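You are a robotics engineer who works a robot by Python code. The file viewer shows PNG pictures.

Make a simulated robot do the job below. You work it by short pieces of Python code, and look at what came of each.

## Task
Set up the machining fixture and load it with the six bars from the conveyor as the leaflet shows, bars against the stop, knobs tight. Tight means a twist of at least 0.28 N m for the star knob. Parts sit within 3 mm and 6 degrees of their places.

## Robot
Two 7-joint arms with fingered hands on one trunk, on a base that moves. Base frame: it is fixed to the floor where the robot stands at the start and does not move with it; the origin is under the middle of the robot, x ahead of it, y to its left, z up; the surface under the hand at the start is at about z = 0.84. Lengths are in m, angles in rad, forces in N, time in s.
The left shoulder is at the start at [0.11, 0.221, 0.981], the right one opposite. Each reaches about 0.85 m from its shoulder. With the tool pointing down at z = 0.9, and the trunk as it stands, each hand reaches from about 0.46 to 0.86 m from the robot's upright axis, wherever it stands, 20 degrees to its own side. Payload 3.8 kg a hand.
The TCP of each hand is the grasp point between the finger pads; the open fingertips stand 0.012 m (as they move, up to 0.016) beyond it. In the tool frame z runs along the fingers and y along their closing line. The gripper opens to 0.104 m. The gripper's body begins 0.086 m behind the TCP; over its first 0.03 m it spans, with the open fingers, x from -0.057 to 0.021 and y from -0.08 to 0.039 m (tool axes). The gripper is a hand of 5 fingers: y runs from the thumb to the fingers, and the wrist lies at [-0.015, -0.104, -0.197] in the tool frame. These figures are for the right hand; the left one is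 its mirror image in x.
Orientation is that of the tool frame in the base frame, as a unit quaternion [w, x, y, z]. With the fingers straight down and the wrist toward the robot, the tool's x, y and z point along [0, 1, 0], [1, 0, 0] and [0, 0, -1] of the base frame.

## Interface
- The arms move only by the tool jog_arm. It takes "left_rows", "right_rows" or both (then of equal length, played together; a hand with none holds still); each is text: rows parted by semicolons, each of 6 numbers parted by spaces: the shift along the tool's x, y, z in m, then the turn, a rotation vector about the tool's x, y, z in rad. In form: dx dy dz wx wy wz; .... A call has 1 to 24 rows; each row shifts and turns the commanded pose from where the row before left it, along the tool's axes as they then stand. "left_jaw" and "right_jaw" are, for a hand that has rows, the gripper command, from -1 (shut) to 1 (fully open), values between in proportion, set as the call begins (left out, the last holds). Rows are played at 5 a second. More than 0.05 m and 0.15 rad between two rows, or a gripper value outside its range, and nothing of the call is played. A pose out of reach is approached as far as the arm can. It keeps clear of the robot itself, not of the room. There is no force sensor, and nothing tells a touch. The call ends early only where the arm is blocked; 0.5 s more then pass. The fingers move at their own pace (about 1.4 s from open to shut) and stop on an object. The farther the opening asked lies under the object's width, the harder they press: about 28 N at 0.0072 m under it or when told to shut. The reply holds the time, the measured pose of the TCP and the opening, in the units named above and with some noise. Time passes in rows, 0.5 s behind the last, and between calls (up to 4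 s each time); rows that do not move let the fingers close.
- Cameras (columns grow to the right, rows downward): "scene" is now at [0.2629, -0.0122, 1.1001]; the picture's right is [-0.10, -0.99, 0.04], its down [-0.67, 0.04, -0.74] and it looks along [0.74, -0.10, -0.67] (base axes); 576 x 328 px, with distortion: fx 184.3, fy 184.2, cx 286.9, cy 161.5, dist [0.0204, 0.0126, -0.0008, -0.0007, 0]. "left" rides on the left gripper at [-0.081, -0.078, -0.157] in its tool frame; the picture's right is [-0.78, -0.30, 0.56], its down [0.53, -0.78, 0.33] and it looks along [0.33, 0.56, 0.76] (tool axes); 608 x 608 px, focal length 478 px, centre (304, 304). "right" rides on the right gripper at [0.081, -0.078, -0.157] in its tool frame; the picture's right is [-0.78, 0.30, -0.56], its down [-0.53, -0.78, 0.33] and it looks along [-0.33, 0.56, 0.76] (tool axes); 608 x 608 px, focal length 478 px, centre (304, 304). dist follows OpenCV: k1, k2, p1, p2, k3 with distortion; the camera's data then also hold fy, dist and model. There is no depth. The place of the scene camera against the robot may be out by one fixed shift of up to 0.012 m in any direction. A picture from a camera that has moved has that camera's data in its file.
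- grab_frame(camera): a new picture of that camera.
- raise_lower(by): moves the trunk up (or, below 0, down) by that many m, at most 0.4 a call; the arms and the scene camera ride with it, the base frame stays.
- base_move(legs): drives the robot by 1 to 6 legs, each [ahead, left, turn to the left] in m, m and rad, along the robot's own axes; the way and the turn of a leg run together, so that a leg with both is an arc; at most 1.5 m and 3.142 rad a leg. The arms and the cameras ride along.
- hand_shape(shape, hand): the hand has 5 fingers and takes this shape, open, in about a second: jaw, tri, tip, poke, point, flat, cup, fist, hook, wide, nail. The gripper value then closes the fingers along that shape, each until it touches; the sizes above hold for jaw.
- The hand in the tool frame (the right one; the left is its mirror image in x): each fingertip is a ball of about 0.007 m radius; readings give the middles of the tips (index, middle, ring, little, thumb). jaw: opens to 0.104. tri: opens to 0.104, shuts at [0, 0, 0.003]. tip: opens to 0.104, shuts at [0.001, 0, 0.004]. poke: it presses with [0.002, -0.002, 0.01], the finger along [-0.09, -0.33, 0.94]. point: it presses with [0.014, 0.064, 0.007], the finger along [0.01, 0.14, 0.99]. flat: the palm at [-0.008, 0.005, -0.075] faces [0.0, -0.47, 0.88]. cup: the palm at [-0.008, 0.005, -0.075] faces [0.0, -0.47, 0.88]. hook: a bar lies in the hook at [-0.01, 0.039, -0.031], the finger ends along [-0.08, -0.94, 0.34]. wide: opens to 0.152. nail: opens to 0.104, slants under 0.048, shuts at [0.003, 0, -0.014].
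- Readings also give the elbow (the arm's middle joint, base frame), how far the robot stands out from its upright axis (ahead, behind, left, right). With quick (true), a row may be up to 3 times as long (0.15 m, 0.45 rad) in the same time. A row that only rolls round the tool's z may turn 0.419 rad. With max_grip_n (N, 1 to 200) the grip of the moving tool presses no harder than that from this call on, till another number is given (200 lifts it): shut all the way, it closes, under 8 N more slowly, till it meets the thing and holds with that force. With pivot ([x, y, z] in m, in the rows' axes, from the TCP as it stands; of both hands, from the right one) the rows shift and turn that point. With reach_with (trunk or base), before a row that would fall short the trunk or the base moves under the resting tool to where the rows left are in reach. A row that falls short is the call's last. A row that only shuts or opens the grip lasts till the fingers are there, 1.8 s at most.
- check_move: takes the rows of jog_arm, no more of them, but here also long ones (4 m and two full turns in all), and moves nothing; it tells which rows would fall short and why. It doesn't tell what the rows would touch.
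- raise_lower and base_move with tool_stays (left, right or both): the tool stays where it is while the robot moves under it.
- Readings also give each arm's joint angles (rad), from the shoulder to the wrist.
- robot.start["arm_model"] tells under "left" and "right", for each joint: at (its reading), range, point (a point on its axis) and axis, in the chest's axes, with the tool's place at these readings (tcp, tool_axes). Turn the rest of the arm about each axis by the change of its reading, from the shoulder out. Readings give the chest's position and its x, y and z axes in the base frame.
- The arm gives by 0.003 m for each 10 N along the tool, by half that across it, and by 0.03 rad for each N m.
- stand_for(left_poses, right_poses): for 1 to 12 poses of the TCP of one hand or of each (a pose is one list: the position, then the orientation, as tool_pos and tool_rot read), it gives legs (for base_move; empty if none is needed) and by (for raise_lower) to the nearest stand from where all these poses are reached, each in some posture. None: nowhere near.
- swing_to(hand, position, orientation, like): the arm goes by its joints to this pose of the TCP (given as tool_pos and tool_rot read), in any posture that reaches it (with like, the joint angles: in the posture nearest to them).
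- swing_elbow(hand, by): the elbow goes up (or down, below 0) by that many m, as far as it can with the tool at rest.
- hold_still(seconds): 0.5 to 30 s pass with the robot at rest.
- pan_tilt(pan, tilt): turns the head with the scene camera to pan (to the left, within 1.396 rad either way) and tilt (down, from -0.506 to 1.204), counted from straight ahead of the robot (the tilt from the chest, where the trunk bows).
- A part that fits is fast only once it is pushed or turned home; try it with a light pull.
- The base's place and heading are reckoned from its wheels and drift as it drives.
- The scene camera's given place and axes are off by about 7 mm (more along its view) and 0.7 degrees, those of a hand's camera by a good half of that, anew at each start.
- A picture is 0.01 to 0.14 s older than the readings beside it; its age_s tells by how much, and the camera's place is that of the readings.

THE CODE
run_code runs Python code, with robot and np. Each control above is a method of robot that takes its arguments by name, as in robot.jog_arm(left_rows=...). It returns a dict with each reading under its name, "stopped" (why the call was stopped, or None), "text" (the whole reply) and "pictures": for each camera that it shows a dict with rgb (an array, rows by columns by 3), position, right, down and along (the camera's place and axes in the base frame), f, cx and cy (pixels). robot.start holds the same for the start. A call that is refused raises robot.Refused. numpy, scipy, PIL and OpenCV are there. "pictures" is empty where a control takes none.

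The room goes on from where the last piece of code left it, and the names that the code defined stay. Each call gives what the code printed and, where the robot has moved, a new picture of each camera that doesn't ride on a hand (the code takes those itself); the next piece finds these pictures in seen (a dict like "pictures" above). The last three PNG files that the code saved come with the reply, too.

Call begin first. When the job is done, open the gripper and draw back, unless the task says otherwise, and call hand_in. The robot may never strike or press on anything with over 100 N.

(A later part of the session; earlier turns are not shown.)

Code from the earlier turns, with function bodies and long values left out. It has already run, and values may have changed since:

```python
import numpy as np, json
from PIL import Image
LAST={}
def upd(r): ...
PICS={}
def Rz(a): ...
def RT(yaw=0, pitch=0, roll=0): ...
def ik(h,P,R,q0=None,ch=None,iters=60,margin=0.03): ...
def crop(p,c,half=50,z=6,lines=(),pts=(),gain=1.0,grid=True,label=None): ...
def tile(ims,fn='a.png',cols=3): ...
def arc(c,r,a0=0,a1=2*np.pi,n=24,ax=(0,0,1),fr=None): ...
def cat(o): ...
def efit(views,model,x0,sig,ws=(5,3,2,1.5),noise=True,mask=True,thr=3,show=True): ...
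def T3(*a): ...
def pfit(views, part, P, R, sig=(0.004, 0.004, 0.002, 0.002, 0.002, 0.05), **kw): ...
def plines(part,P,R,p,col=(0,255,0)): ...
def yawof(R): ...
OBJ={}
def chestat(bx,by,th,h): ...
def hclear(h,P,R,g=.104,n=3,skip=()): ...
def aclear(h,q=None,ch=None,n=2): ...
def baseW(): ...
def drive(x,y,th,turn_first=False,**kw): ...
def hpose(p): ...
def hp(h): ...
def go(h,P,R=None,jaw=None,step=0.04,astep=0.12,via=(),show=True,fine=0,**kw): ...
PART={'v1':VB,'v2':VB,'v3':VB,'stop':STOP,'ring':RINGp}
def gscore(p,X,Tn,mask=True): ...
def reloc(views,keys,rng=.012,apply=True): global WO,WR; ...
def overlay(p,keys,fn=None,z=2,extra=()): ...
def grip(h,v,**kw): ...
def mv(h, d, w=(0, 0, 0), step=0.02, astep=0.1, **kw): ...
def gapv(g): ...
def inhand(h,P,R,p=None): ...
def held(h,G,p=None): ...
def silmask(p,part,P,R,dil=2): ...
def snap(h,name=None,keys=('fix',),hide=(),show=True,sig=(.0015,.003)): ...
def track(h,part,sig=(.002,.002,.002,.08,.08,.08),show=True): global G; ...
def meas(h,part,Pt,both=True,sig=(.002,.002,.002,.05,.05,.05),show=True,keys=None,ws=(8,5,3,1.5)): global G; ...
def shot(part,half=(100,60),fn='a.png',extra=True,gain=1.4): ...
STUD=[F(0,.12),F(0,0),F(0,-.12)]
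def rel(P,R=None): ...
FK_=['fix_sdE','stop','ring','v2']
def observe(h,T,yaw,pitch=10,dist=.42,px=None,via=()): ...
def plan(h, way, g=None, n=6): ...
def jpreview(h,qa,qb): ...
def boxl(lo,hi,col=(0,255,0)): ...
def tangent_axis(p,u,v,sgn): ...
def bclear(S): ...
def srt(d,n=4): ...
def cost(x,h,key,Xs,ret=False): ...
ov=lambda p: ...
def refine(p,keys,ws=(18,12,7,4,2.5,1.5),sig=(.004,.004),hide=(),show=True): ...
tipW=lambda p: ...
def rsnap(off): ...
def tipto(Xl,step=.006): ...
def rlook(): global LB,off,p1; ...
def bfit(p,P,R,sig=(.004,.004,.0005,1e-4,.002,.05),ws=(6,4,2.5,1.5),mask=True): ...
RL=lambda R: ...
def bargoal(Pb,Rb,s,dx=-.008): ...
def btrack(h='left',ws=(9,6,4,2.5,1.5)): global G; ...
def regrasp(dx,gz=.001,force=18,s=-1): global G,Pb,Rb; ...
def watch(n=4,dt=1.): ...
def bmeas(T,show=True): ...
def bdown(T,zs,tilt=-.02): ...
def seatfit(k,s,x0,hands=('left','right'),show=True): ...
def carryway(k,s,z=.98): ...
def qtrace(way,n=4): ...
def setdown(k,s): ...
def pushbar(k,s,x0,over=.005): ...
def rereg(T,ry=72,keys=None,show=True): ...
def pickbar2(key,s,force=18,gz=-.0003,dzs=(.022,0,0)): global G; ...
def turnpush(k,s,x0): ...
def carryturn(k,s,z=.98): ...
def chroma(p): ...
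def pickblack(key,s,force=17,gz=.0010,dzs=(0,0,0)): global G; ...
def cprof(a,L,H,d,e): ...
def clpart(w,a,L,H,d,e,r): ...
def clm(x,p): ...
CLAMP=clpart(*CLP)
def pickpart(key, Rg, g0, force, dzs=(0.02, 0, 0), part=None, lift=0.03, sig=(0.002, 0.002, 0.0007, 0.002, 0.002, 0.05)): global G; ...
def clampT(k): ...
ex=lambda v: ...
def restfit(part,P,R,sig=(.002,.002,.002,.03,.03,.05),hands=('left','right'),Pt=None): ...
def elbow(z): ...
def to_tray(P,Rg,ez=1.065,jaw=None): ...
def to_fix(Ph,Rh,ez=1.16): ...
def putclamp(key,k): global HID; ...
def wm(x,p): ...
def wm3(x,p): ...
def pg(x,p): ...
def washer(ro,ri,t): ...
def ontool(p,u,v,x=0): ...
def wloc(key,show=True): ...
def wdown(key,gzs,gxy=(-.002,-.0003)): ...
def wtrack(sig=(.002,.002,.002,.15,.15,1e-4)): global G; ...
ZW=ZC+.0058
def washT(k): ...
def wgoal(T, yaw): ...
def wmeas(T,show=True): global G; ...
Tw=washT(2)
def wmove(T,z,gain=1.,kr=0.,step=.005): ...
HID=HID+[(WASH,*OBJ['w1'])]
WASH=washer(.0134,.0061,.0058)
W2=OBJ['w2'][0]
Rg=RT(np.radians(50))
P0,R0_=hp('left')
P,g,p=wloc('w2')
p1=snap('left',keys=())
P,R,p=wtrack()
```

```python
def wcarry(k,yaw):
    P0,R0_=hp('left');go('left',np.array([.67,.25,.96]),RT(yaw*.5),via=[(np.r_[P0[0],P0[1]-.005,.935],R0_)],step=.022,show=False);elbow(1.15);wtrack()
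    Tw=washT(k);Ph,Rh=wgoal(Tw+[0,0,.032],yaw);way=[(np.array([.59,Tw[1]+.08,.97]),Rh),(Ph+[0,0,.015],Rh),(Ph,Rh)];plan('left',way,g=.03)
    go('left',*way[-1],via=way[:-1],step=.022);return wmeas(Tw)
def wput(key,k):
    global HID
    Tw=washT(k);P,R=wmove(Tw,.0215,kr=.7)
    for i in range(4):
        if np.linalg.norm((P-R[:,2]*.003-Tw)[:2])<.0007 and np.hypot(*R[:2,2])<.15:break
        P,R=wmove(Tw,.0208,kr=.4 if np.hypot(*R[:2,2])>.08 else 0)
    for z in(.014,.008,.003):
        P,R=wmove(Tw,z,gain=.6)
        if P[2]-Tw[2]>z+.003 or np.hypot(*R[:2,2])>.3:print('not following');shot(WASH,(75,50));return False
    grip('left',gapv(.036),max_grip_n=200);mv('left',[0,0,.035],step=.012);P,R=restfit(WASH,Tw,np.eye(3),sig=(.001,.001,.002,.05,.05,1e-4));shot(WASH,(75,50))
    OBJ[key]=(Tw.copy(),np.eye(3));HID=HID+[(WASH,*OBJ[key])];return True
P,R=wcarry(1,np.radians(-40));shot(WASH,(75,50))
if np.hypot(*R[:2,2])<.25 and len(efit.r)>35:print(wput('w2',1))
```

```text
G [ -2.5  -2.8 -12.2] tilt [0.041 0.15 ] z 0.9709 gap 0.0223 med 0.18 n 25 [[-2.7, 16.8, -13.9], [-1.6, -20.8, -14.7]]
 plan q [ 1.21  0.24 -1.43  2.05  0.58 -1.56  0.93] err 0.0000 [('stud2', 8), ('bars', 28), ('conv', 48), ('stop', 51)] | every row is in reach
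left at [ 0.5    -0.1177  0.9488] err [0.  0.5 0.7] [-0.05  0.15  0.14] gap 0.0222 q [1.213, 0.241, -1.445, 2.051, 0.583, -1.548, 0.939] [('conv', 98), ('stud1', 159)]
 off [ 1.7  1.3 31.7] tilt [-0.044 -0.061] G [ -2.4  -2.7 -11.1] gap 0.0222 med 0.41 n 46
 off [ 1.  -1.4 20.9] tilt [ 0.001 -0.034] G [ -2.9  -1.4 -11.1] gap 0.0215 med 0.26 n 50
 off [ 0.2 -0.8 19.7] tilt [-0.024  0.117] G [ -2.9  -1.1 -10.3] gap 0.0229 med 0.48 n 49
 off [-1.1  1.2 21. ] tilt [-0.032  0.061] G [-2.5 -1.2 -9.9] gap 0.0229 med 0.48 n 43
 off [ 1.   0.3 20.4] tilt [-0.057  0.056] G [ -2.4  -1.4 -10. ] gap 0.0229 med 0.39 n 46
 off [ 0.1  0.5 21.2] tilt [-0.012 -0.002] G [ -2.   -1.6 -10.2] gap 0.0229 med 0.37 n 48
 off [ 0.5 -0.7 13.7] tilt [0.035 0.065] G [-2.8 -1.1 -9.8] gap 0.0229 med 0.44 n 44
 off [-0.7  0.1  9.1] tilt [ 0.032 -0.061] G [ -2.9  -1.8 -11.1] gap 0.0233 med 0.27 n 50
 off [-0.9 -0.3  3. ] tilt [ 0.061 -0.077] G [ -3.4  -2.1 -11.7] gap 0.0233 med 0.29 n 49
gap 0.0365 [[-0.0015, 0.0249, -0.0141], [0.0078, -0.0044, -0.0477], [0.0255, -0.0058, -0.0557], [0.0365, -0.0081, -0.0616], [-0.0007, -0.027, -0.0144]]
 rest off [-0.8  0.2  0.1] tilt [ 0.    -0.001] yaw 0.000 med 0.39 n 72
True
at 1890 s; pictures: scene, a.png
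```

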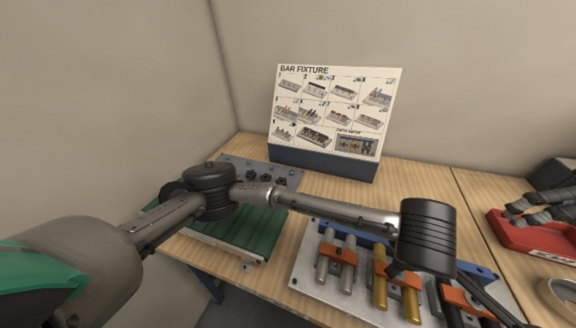

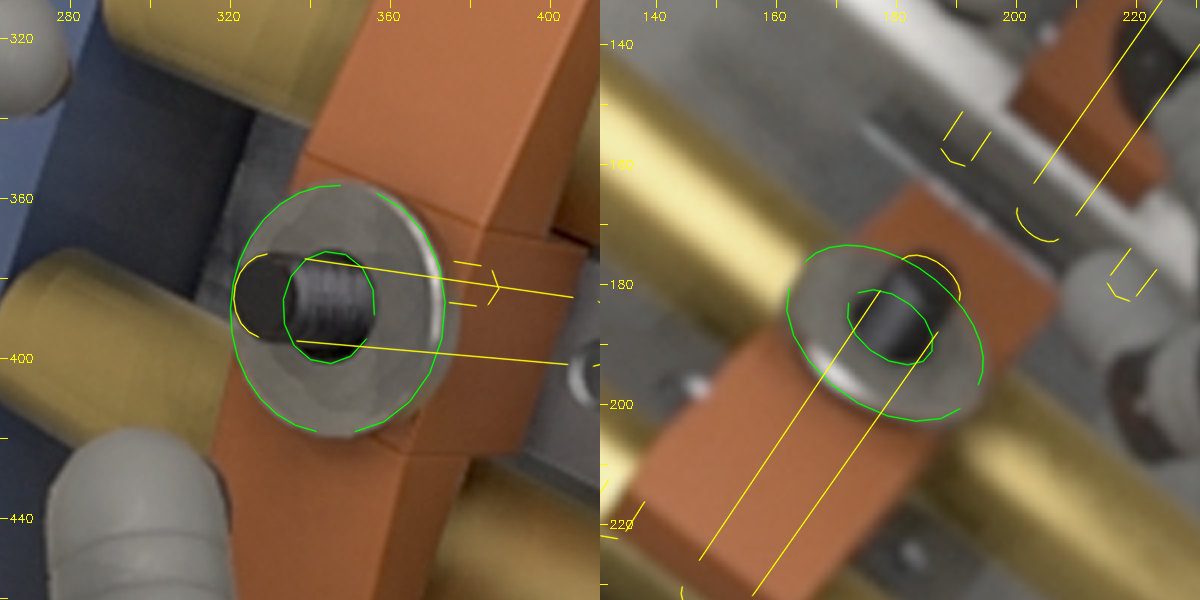

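```python
m1=T3('w1',160,512,'tl1',200,524)
P0,R0_=hp('left');go('left',np.array([.60,.08,1.0]),RT(-.4),via=[(np.r_[P0[:2],1.0],R0_)],show=False);upd(robot.hand_shape(shape='tri',hand='left'))
observe('right',[.495,0,.935],95,10,.40)
W3=OBJ['w3'][0]
for yaw in(60,75,90,100):
    Rg=RT(np.radians(yaw));print(yaw,hclear('left',W3+[0,0,.001],Rg,.038),ik('left',W3+[0,0,.001],Rg,np.array([.8,.7,-.5,1.2,.3,-1.4,1.2])))
```

```text
[0.6231 0.5604 0.89  ] [0.5 0.5]
 observer right [ 0.5907 -0.1959  1.0497] [('stop', 123), ('bars', 124)] [('pump', 190), ('stud3', 262)] [-2.  2. -1.]
60 [('table', 10), ('lwall', 13), ('motor', 25)] (array([ 0.7004,  0.8599, -0.4395,  1.1825,  0.3749, -1.2868,  1.0863]), 0.0)
75 [('table', 10), ('lwall', 15), ('motor', 22)] (array([ 0.7895,  0.7729, -0.4616,  1.0808,  0.2539, -1.4295,  1.2892]), 0.0)
90 [('table', 10), ('lwall', 16), ('motor', 17)] (array([ 0.9011,  0.6751, -0.476 ,  0.9144,  0.1528, -1.542 ,  1.4687]), 0.0)
100 [('table', 10), ('motor', 13), ('lwall', 15)] (array([ 0.997 ,  0.6029, -0.4836,  0.7513,  0.0938, -1.5881,  1.5832]), 0.0)
at 1898 s; pictures: scene
```

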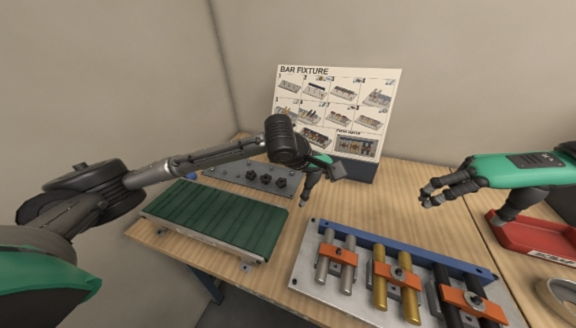

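```python
Rg=RT(np.radians(75));to_tray(W3+[0,-.004,.025],Rg,ez=1.07,jaw=gapv(.038));print(LAST['left_elbow'],aclear('left'))
def wdown(key,gzs,gxy=(-.002,-.0003),sz=.0005):
    P,g,p=wloc(key)
    for gz in gzs:
        mv('left',hpose(p)[1]@(g-np.r_[gxy,gz]),step=.006);P,g,p=wloc(key)
    return P,g,p
P,g,p=wdown('w3',[.012,.002,.0008],gxy=(0,-.0015))
Image.fromarray(crop(p,(290,400),130,4,plines(WASH,P,np.eye(3),p),gain=1.5)).save('a.png')
```

```text
plan q [ 0.82  0.82 -0.52  1.14  0.31 -1.49  1.31] err 0.0000 [('lwall', 17), ('motor', 28), ('table', 34), ('conv', 79)] | every row is in reach
left at [0.7092 0.5426 0.8935] err [3.6 0.2 4.2] [ 0.01  0.33 -0.29] gap 0.038 q [0.822, 0.805, -0.478, 1.138, 0.286, -1.496, 1.279] [('conv', 103), ('lwall', 121)]
[0.4106, 0.2888, 1.0738] [('conv', 103), ('lwall', 121)]
 washer [0.7087 0.5478 0.8642] in hand [ 1.7  5.  29.1] med 0.36 n 38 tips [[-8.6, 26.2, 4.0], [-0.1, -27.2, 3.7]] hand z 0.8934
 washer [0.7085 0.5471 0.8641] in hand [-0.6 -1.2 10.1] med 0.46 n 33 tips [[-8.6, 26.2, 4.0], [-0.1, -27.2, 3.7]] hand z 0.8743
 washer [0.7072 0.547  0.864 ] in hand [-0.7 -0.9  1.5] med 0.45 n 33 tips [[-8.6, 26.2, 4.0], [-0.1, -27.2, 3.7]] hand z 0.8655
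 washer [0.7082 0.5477 0.864 ] in hand [ 0.9 -0.9  2. ] med 0.45 n 34 tips [[-8.6, 26.2, 4.0], [-0.1, -27.2, 3.7]] hand z 0.8660
at 1915 s; pictures: scene, a.png
```

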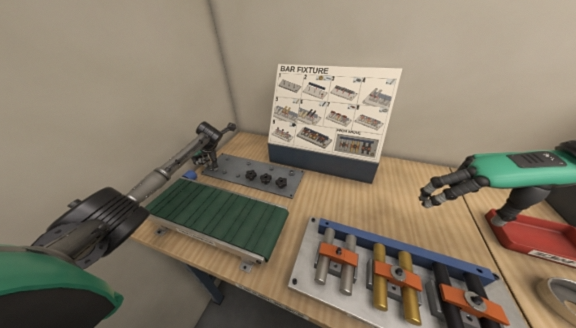

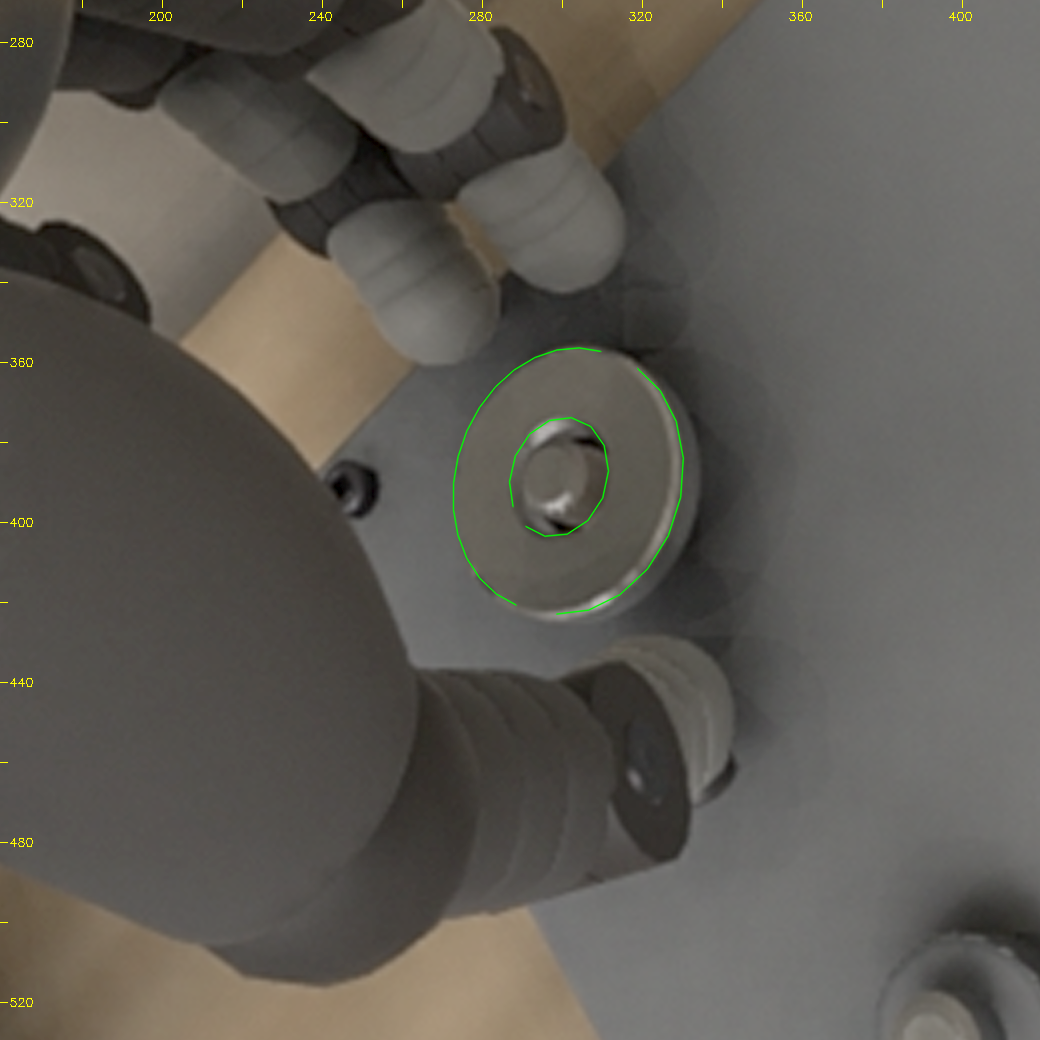

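```python
mv('left',hpose(p)[1]@(g-[0,-.0012,.0002]),step=.006);P,g,p=wloc('w3')
grip('left',-1,max_grip_n=6);G=inhand('left',P,np.eye(3));P,R,p1=wtrack()
mv('left',[0,0,.018],step=.005);P,R,p=wtrack()
tile([crop(p1,(295,385),75,4,gain=1.5),crop(p,(295,385),75,4,plines(WASH,P,R,p),gain=1.5)])
```

```text
washer [0.7085 0.5468 0.8639] in hand [-0.7 -1.8 -0.7] med 0.48 n 33 tips [[-8.6, 26.2, 4.0], [-0.1, -27.2, 3.7]] hand z 0.8632
gap 0.0196 [[-0.009, 0.0173, 0.0046], [0.0088, 0.0181, 0.0045], [0.024, -0.0082, -0.0608], [0.0358, -0.0075, -0.0664], [0.0008, -0.0181, 0.0028]]
 G [-0.6 -1.5 -0.9] tilt [-0.113  0.163] z 0.8644 gap 0.0196 med 0.27 n 17 [[-9.0, 17.3, 4.6], [0.8, -18.1, 2.8]]
 G [-0.3 -1.3 -2.1] tilt [0.012 0.055] z 0.8843 gap 0.0196 med 0.10 n 17 [[-9.0, 17.3, 4.6], [0.8, -18.1, 2.8]]
at 1922 s; pictures: scene, a.png
```

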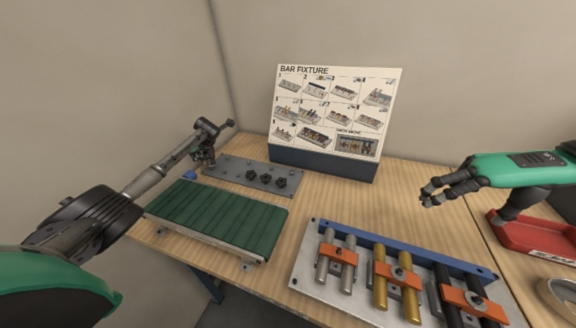

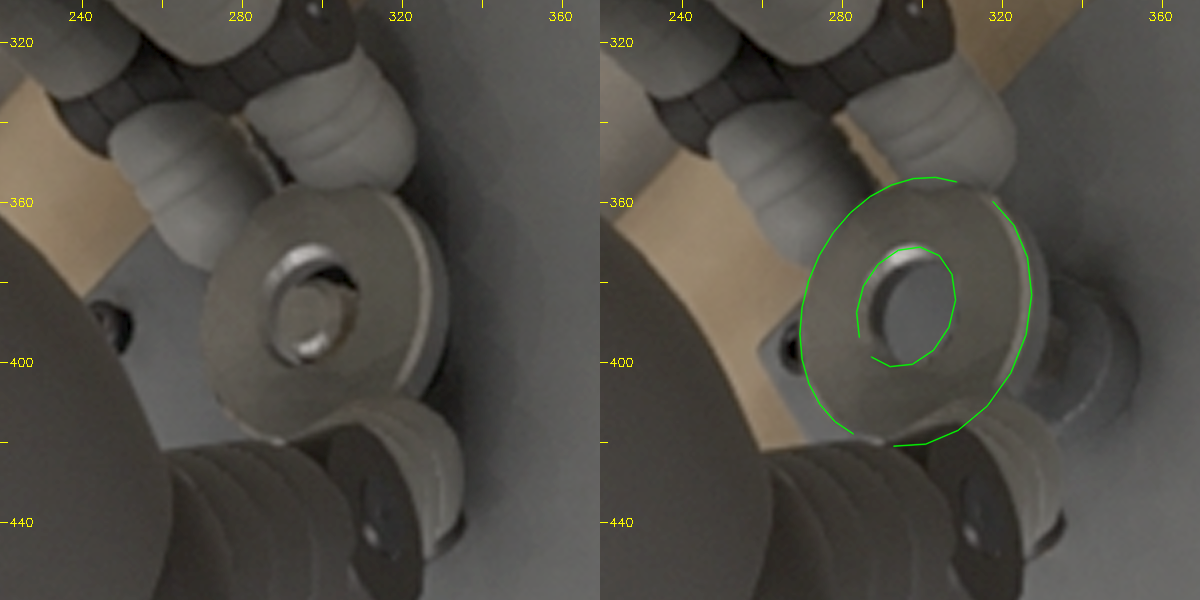

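```python
mv('left',[0,-.012,.01],step=.008)
P,R=wcarry(0,np.radians(-15));shot(WASH,(75,50));Tw=washT(0)
if np.hypot(*R[:2,2])<.25 and len(efit.r)>30:
    P,R=wmove(Tw,.0215,kr=.5)
    for i in range(3):
        if np.linalg.norm((P-R[:,2]*.003-Tw)[:2])<.0007:break
        P,R=wmove(Tw,.0208)
    for z in(.014,.0075):P,R=wmove(Tw,z,gain=.6)
    shot(WASH,(75,50))
```

```text
G [-0.5 -2.  -1.5] tilt [0.168 0.046] z 0.9633 gap 0.0189 med 0.16 n 17 [[-9.1, 15.5, 3.8], [-1.1, -19.0, 2.3]]
 plan q [ 1.04  0.6  -1.39  2.43  0.28 -1.72  1.26] err 0.0000 [('stud1', 12), ('bars', 35), ('conv', 38), ('stop', 52)] | every row is in reach
left at [0.4955 0.0012 0.9588] err [-2.1  1.1  0.1] [0.03 0.09 0.23] gap 0.0189 q [1.04, 0.599, -1.391, 2.433, 0.281, -1.726, 1.269] [('conv', 80), ('table', 149)]
 off [ 1.3  1.9 31.3] tilt [-0.116 -0.021] G [ 0.4 -0.1  0.1] gap 0.0189 med 0.21 n 42
 off [ 0.5  0.1 22.1] tilt [-0.082  0.016] G [ 0.4 -0.  -0. ] gap 0.0189 med 0.18 n 41
 off [-0.7 -0.6 21.1] tilt [-0.06  -0.006] G [ 0.1 -0.3 -0.5] gap 0.0189 med 0.30 n 43
 off [-0.3  0.6 19.6] tilt [0.012 0.12 ] G [-0.1 -0.7  0.6] gap 0.0189 med 0.26 n 34
 off [-1.1  0.2 14.1] tilt [0.07  0.059] G [-0.1 -1.3 -0. ] gap 0.019 med 0.44 n 43
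 off [-0.5 -0.1  8.8] tilt [-0.045  0.014] G [-0.2 -0.8 -1.2] gap 0.0189 med 0.41 n 45
at 1948 s; pictures: scene, a.png
```

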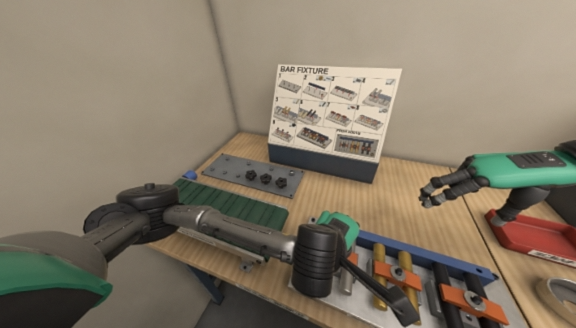

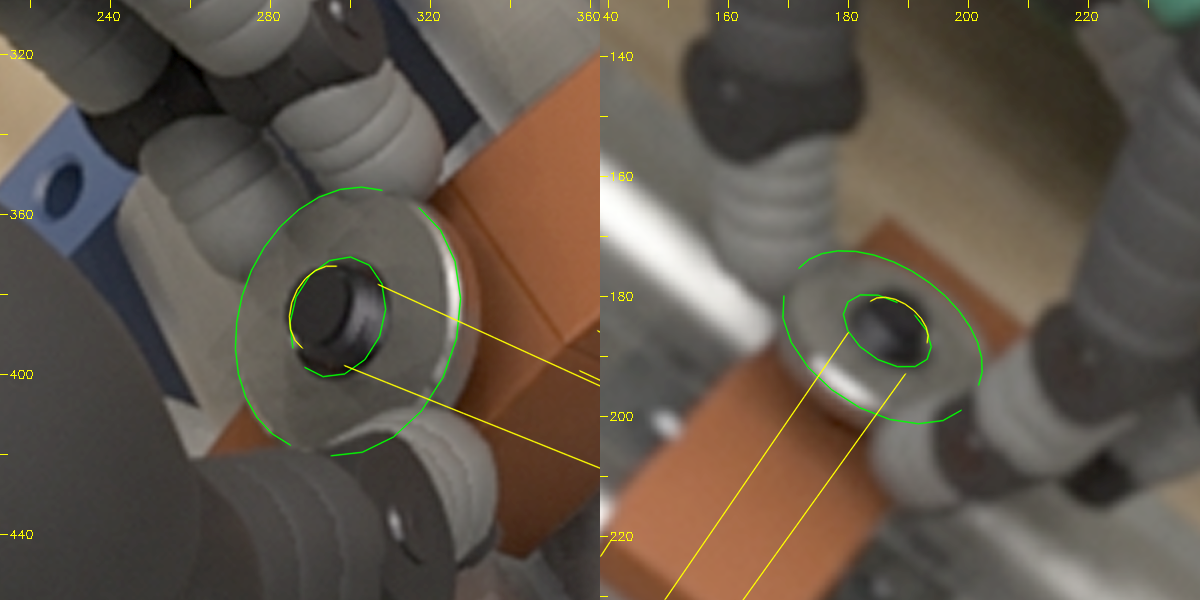

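```python
P,R=wmove(Tw,.0062,gain=.5)
grip('left',gapv(.04),max_grip_n=200);mv('left',[0,0,.04],step=.012);P,R=restfit(WASH,Tw,np.eye(3),sig=(.001,.001,.002,.05,.05,1e-4))
OBJ['w3']=(Tw.copy(),np.eye(3));HID=HID+[(WASH,*OBJ['w3'])]
Pc,Rc=pfit(meas.last[2],CLAMP,*OBJ['c3'],sig=(.002,.002,.001,.02,.02,.05),noise=False,show=False);print(Pc-OBJ['c3'][0],yawof(Rc))
shot(WASH,(75,50))
c=np.array([.7056,.3563,.8835])
tile([crop(k,c_,62,5,gain=2.2) for k,c_ in(('w0',c),('w2',c),('w2',[.7049,.2925,.88]),('w3',[.7044,.2286,.88]),('w4',[.7044,.2286,.875]),('w4',[.7049,.2925,.875]))],'b.png',cols=3)
```

```text
off [-0.1 -0.1  6.9] tilt [-0.063 -0.008] G [ 0.2 -0.6 -1.5] gap 0.0207 med 0.26 n 44
gap 0.0396 [[-0.0089, 0.0271, 0.0048], [0.008, 0.0274, 0.0038], [0.0252, -0.0078, -0.0567], [0.0361, -0.0087, -0.063], [0.0003, -0.0277, 0.0024]]
 rest off [-0.1 -0.4  1. ] tilt [-0.031 -0.02 ] yaw -0.000 med 0.39 n 64
[ 0.0004 -0.0001  0.0006] -0.00382417523672255
at 1956 s; pictures: scene, a.png, b.png
```

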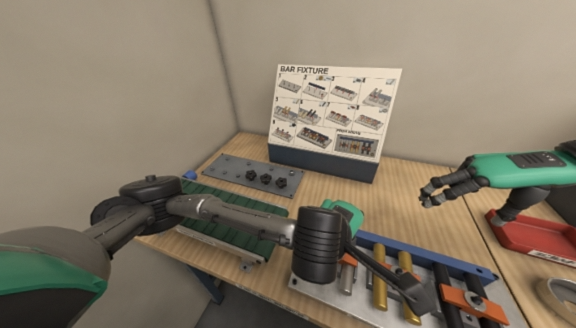

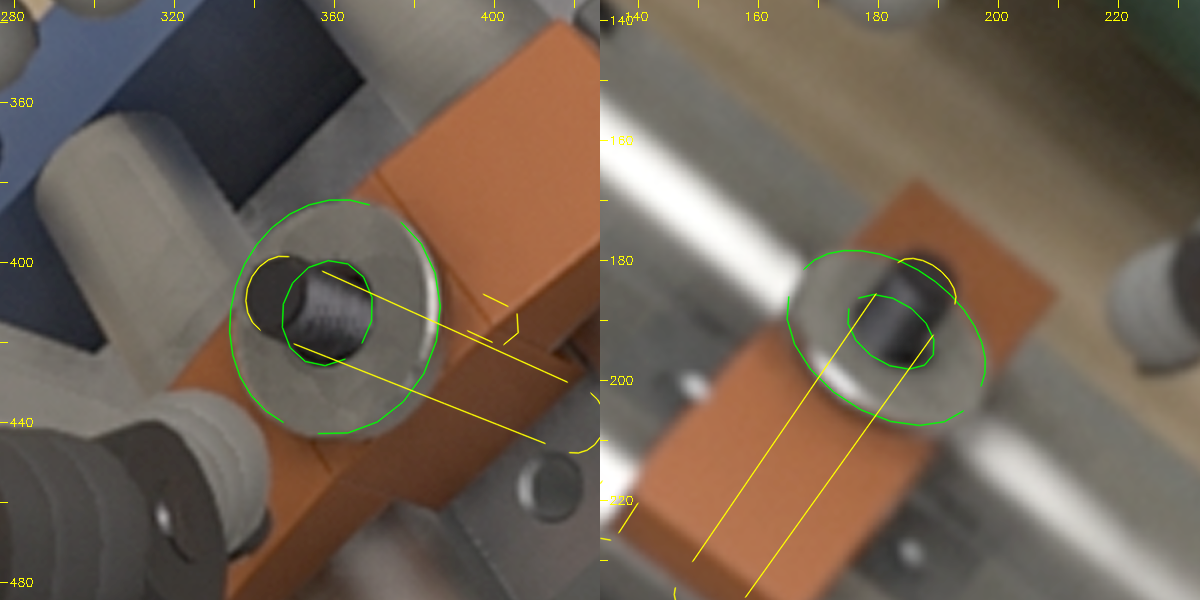

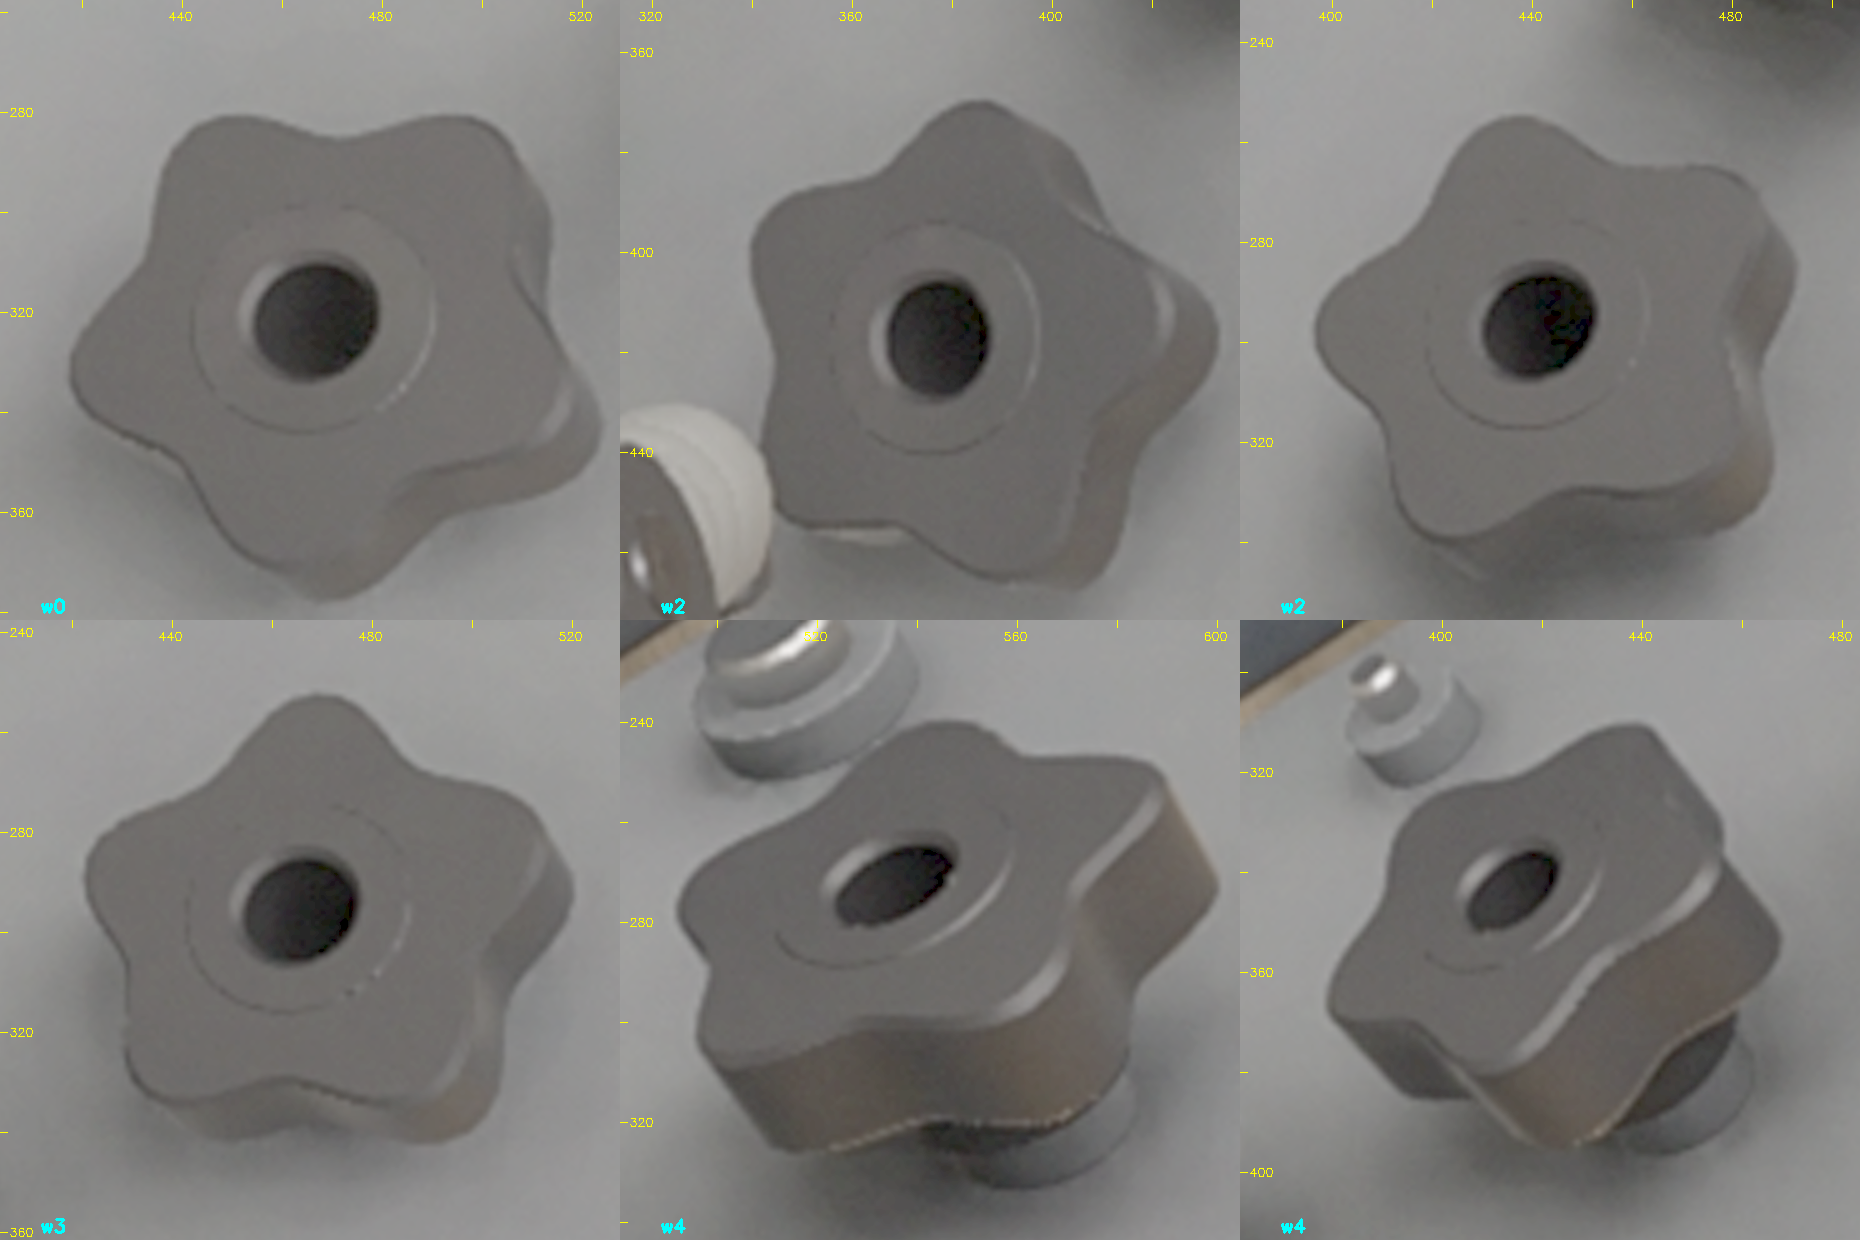

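```python
TH=np.linspace(0,2*np.pi,80,endpoint=False)
def star(r0,a,b,th=TH):
    r=r0+a*np.cos(5*th)+b*np.cos(10*th);dr=-5*a*np.sin(5*th)-10*b*np.sin(10*th);u=np.c_[np.cos(th),np.sin(th),0*th];v=np.c_[-np.sin(th),np.cos(th),0*th]
    Tn=dr[:,None]*u+r[:,None]*v;Tn/=np.linalg.norm(Tn,axis=1)[:,None];return r[:,None]*u,Tn
def kvis(C,r0,a,b,T):
    X,Tn=star(r0,a,b);N=np.c_[Tn[:,1],-Tn[:,0],0*TH];d=C-X;d/=np.linalg.norm(d,axis=1)[:,None];f=(N*d).sum(1)
    S=(X+[0,0,-T])[:,None]+d[:,None]*(np.arange(1,25)*.001)[None,:,None];th=np.arctan2(S[...,1],S[...,0])
    hid=((np.hypot(S[...,0],S[...,1])<r0+a*np.cos(5*th)+b*np.cos(10*th)-.0002)&(S[...,2]<0)).any(1)
    # top rim counts only where nothing of the knob lies behind it
    S=X[:,None]-d[:,None]*(np.arange(1,25)*.001)[None,:,None];th=np.arctan2(S[...,1],S[...,0])
    back=((np.hypot(S[...,0],S[...,1])<r0+a*np.cos(5*th)+b*np.cos(10*th)-.0002)&(S[...,2]>-T)).any(1)
    return (f<-.03)&~back,(f>.05)&~hid
def runs(X,Tn,ok):
    o=[];idx=np.flatnonzero(ok)
    for g_ in np.split(idx,np.flatnonzero(np.diff(idx)>1)+1):
        if len(g_):o.append((X[g_],Tn[g_]))
    return o
def knob(r0,a,b,T,rh,vis=None):
    def e(C):
        X,Tn=star(r0,a,b);top,bot=vis or kvis(C,r0,a,b,T)
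        return runs(X+[0,0,-.0005],Tn,top)+runs(X+[0,0,-T+.0005],Tn,bot)+[arc((0,0,-.0005),rh,n=14)]
    return e
K0=(.0205,.0025,.0003,.013,.0053);KN=knob(*K0);KV={'k1':['w2','w3','w4'],'k2':['w2','w3','w4'],'k3':['w0','w2']};kp={}
for k,P0 in(('k1',[.7044,.2286,.8835]),('k2',[.7049,.2925,.8835]),('k3',[.7056,.3563,.8835])):
    best=None
    for a in np.arange(0,2*np.pi/5,.1):
        sc=0
        for v in KV[k]:
            v=PICS[v];X,Tn=cat(KN(Rz(a).T@(v['position']-P0)));sc+=gscore(v,X@Rz(a).T+P0,Tn@Rz(a).T)
        if best is None or sc>best[0]:best=(sc,a)
    P,R=pfit(KV[k],KN,P0,Rz(best[1]),sig=(.002,.002,.002,.002,.002,.08),ws=(8,5,3,1.5));kp[k]=(P,yawof(R));print(k,P,yawof(R))
vis={(k,v):kvis(Rz(kp[k][1]).T@(PICS[v]['position']-kp[k][0]),*K0[:4]) for k in KV for v in KV[k]};nm={id(PICS[v]['rgb']):v for v in('w0','w2','w3','w4')}
def km(x,p):
    o=[];v=nm[id(p['rgb'])]
    for i,k in enumerate(KV):
        if v in KV[k]:
            c=np.r_[x[6+3*i:8+3*i],x[5]];R=Rz(x[8+3*i]);o+=[(X@R.T+c,Tn@R.T) for X,Tn in knob(*x[:5],vis=vis[k,v])(None)]
    return o
x=efit(['w0','w2','w3','w4'],km,np.r_[K0,kp['k1'][0][2],np.concatenate([[*kp[k][0][:2],kp[k][1]] for k in KV])],[.001,.001,.0005,.002,.001,.002]+[.002,.002,.05]*3,ws=(4,2.5,1.5));print(x[:6]*1e3)
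KP=x[:5];KN=knob(*KP)
for i,k in enumerate(KV):OBJ[k]=(np.r_[x[6+3*i:8+3*i],x[5]],Rz(x[8+3*i]));PART[k]=KN
vv=dict(zip(['w0','w2','w3','w4'],efit.views))
tile([crop(vv[v],OBJ[k][0]-[0,0,.006],62,4,plines(KN,*OBJ[k],vv[v]),gain=2.2) for v,k in(('w0','k3'),('w2','k3'),('w2','k2'),('w3','k1'),('w4','k1'),('w4','k2'))],cols=3)
```

```text
fit [ 0.7069  0.229   0.8803  0.0007 -0.     -0.006 ] sd*1e3 [0.34 0.33 0.37 1.86 1.84 2.97] n 257 med px 0.35 inl 0.78
k1 [0.7069 0.229  0.8803] 0.6940359522444095
fit [ 0.707   0.2937  0.8804  0.0001 -0.0003  0.0435] sd*1e3 [0.35 0.32 0.38 1.89 1.87 3.27] n 250 med px 0.32 inl 0.82
k2 [0.707  0.2937 0.8804] 0.34346251357601393
fit [ 0.7068  0.3579  0.8798 -0.0003  0.0001 -0.0063] sd*1e3 [0.4  0.39 0.45 1.95 1.97 3.37] n 164 med px 0.35 inl 0.80
k3 [0.7068 0.3579 0.8798] -0.00626617066600656
fit [ 0.0203  0.0027  0.      0.0132  0.0055  0.8811  0.7063  0.2289  0.6958  0.7066  0.2934  0.3432  0.7068  0.3578 -0.0055] sd*1e3 [0.07 0.02 0.02 0.1  0.04 0.69 0.47 0.33 2.56 0.47 0.27 2.82 0.47 0.36 2.74] n 678 med px 0.15 inl 0.91
[ 20.2748   2.6772   0.0141  13.2079   5.4539 881.0855]
at 1956 s; pictures: a.png
```

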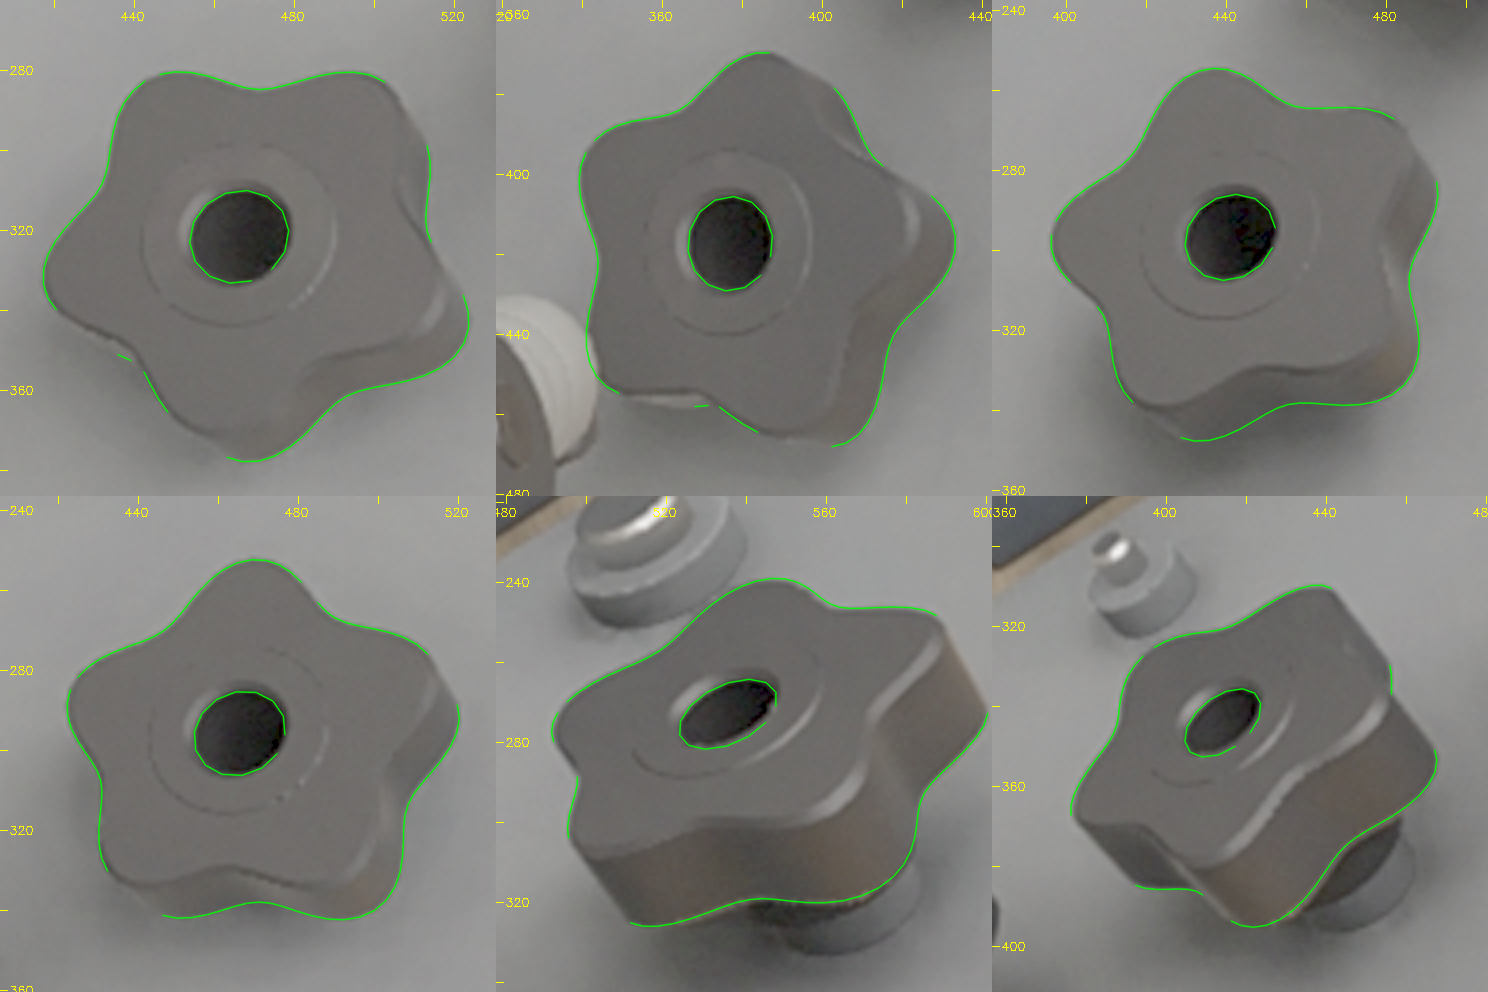

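```python
ZK=ZW+.0237
for b in[(.04,-.20),(.02,-.20),(.0,-.20),(.04,-.26),(.02,-.28),(.06,-.15)]:
    ch=chestat(*b,0,.2);X=np.array([.495,0,.955]);q,e=ik('left',X,RT(0),np.array([1.9,1.1,-1.95,2.1,1.1,-1.2,1.1]),ch);o=[];q0_=q
    for sg in(1,-1):
        q=q0_;yl=0
        for a in range(0,200,5):
            q2_,e=ik('left',X,RT(np.radians(sg*a)),q,ch,margin=.1)
            if e>1e-3 or q2_[3]<.5:break
            q=q2_;yl=sg*a
            if yl in(100,-115):o.append((yl,np.round(q,2).tolist()))
        o.append(yl)
    print(b,o)
```

```text
(0.04, -0.2) [(100, [1.82, 0.6, -1.93, 1.74, 1.48, -1.91, 2.84]), 110, (-115, [1.72, 0.95, -1.83, 1.55, 2.28, -1.32, -1.57]), -195]
(0.02, -0.2) [(100, [1.8, 0.57, -1.92, 1.65, 1.46, -1.91, 2.79]), 115, (-115, [1.69, 0.89, -1.79, 1.44, 2.28, -1.36, -1.6]), -195]
(0.0, -0.2) [(100, [1.78, 0.53, -1.9, 1.56, 1.43, -1.91, 2.73]), 120, (-115, [1.66, 0.83, -1.75, 1.33, 2.28, -1.4, -1.63]), -195]
(0.04, -0.26) [(100, [1.81, 0.77, -1.93, 1.8, 1.38, -1.91, 2.73]), 110, (-115, [1.75, 1.03, -1.88, 1.48, 2.3, -1.4, -1.7]), -195]
(0.02, -0.28) [(100, [1.78, 0.79, -1.89, 1.72, 1.32, -1.91, 2.64]), 125, (-115, [1.73, 0.99, -1.85, 1.35, 2.31, -1.46, -1.77]), -195]
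(0.06, -0.15) [90, (-115, [1.73, 0.91, -1.83, 1.67, 2.26, -1.22, -1.45]), -195]
at 1956 s; pictures: none, as the robot has not moved
```

```python
def kgrab(key,yaw):
    P,R=OBJ[key];Rg=RT(yaw);to_tray(P+[0,0,.04],Rg,ez=1.08,jaw=gapv(.058))
    P,R=pickpart(key,Rg,(0,-.001,-.003),12,dzs=(.018,0,0),sig=(.002,.002,.0007,.002,.002,.04))
    P,R,p1=track('left',KN,sig=(.002,.002,.002,.05,.05,.1));mv('left',[0,0,.025],step=.005);P,R,p=track('left',KN,sig=(.002,.002,.002,.05,.05,.1));print(LAST['left_fingertips'])
    tile([crop(p1,(300,385),100,3,gain=2),crop(p,(300,385),100,3,plines(KN,P,R,p),gain=2)])
kgrab('k3',yawof(OBJ['k3'][1]))
```

```text
plan q [ 0.61  0.98 -0.46  1.65  0.87 -1.14  0.35] err 0.0000 [('table', 66), ('conv', 76), ('a_lwall', 78), ('stand', 78)] | every row is in reach
left at [0.7066 0.3567 0.9213] err [-0.1 -1.1  0.2] [0.16 0.25 0.03] gap 0.0583 q [0.611, 0.976, -0.454, 1.655, 0.862, -1.145, 0.347] [('lwall', 87), ('conv', 129)]
  at [0.7058 0.3572 0.8813] yaw -0.003 med 0.13 n 87 move [  0.4   0.5 -25.3]
  at [0.7057 0.358  0.882 ] yaw -0.002 med 0.16 n 83 move [  0.2  -0.3 -16.5]
  at [0.7061 0.3587 0.8815] yaw -0.001 med 0.16 n 65 move [-0.3 -0.2  0.5]
gap 0.0375 [[-0.0096, 0.025, 0.0036], [0.0084, 0.024, 0.0037], [0.0253, -0.0072, -0.0576], [0.0359, -0.0083, -0.0647], [0.0001, -0.027, 0.004]]
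 G [ 0.2 -0.9 -3.9] tilt [0.002 0.008] yaw -0.015 z 0.8817 gap 0.0375 med 0.08 n 43
 G [ 0.2 -1.3 -3.8] tilt [-0.006  0.005] yaw -0.027 z 0.9084 gap 0.0347 med 0.14 n 45
[[-0.0093, 0.0243, 0.0035], [0.0087, 0.0233, 0.0031], [0.0252, -0.0043, -0.0648], [0.0371, -0.0053, -0.0702], [0.0017, -0.0271, 0.0026]]
at 1972 s; pictures: scene, a.png
```

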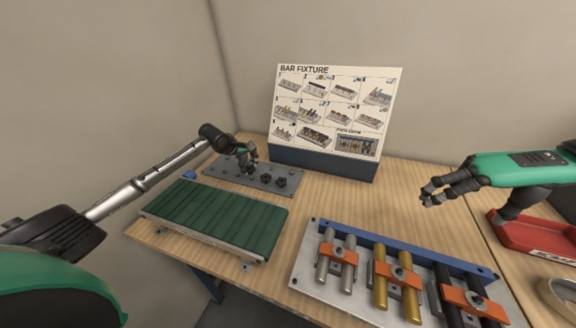

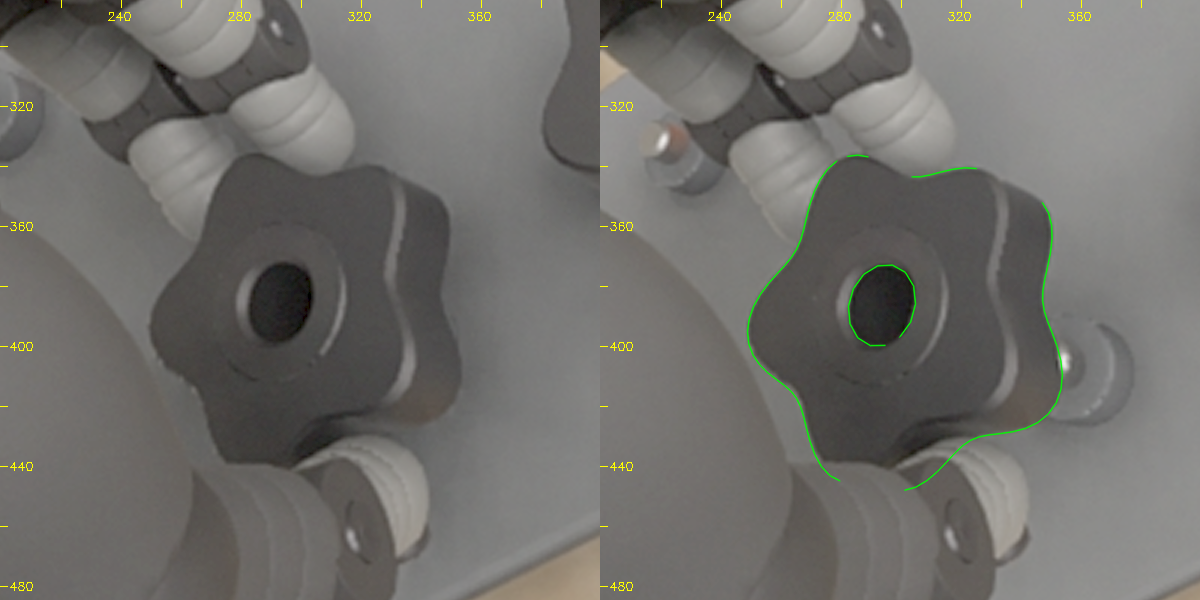

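```python
def kcarry(k):
    global G
    P0,R0_=hp('left');go('left',np.array([.65,.24,1.0]),RT(0),via=[(np.r_[P0[0]-.01,P0[1],.97],R0_)],step=.025,show=False);elbow(1.19)
    y=STUD[k][1];go('right',rel([.46,-.28,1.06])[0],RT(1.5,.15),show=False)
    drive(.04,y-.20,0);observe('right',[.495,y,.945],95,10,.43);vs=[snap(h,keys=()) for h in('left','right')]
    for a in vs:
        for hd in HID+[(KN,*held('left',G))]:a['occ']|=silmask(a,*hd,4)
    reloc(vs,FK_);print('base',baseW(),LAST['left_joint angles'],aclear('left'),aclear('right'));tile([overlay(a,FK_,z=1) for a in vs]);track('left',KN,sig=(.002,.002,.002,.05,.05,.1))
kcarry(0)
def knobT(k):return np.r_[STUD[k][:2],ZK]
Tk=knobT(0);qtrace([(Tk+[.02,0,.05],RT(.6)),(Tk+[0,0,.03],RT(1.2)),(Tk+[0,0,.012],RT(1.2)),(Tk+[0,0,.012],RT(0)),(Tk+[0,0,.012],RT(-1.3)),(Tk+[0,0,.012],RT(-2.55))])
```

```text
observer right [ 0.5925 -0.2188  1.0789] [('stop', 152), ('bars', 153)] [('pump', 141), ('table', 281)] [-2.  0.  0.]
fit [-0.0008 -0.0029  0.0001 -0.0002] sd*1e3 [0.41 0.4  0.31 0.81] n 324 med px 0.26 inl 0.82
base [ 0.0444 -0.2026 -0.0041] [1.414, 1.208, -1.342, 2.063, 0.997, -1.196, 0.93] [('stud1', 221), ('conv', 237)] [('pump', 143), ('table', 281)]
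 G [-1.8 -0.3 -3.7] tilt [0.012 0.006] yaw -0.085 z 1.0031 gap 0.0351 med 0.10 n 46
   q [ 1.43  0.97 -1.36  2.14  0.84 -1.75  1.67] e 0.000
   q [ 1.64  0.8  -1.64  2.01  1.08 -1.98  2.34] e 0.000
   q [ 1.61  0.79 -1.66  2.    1.05 -1.95  2.35] e 0.000
   q [ 1.69  1.23 -1.77  2.27  0.87 -1.15  1.22] e 0.000
   q [ 1.68  1.21 -1.74  1.87  2.   -0.94 -0.82] e 0.000
   q [ 1.64  0.79 -1.69  1.38  2.18 -1.7  -1.96] e 0.000
at 1989 s; pictures: scene, a.png
```

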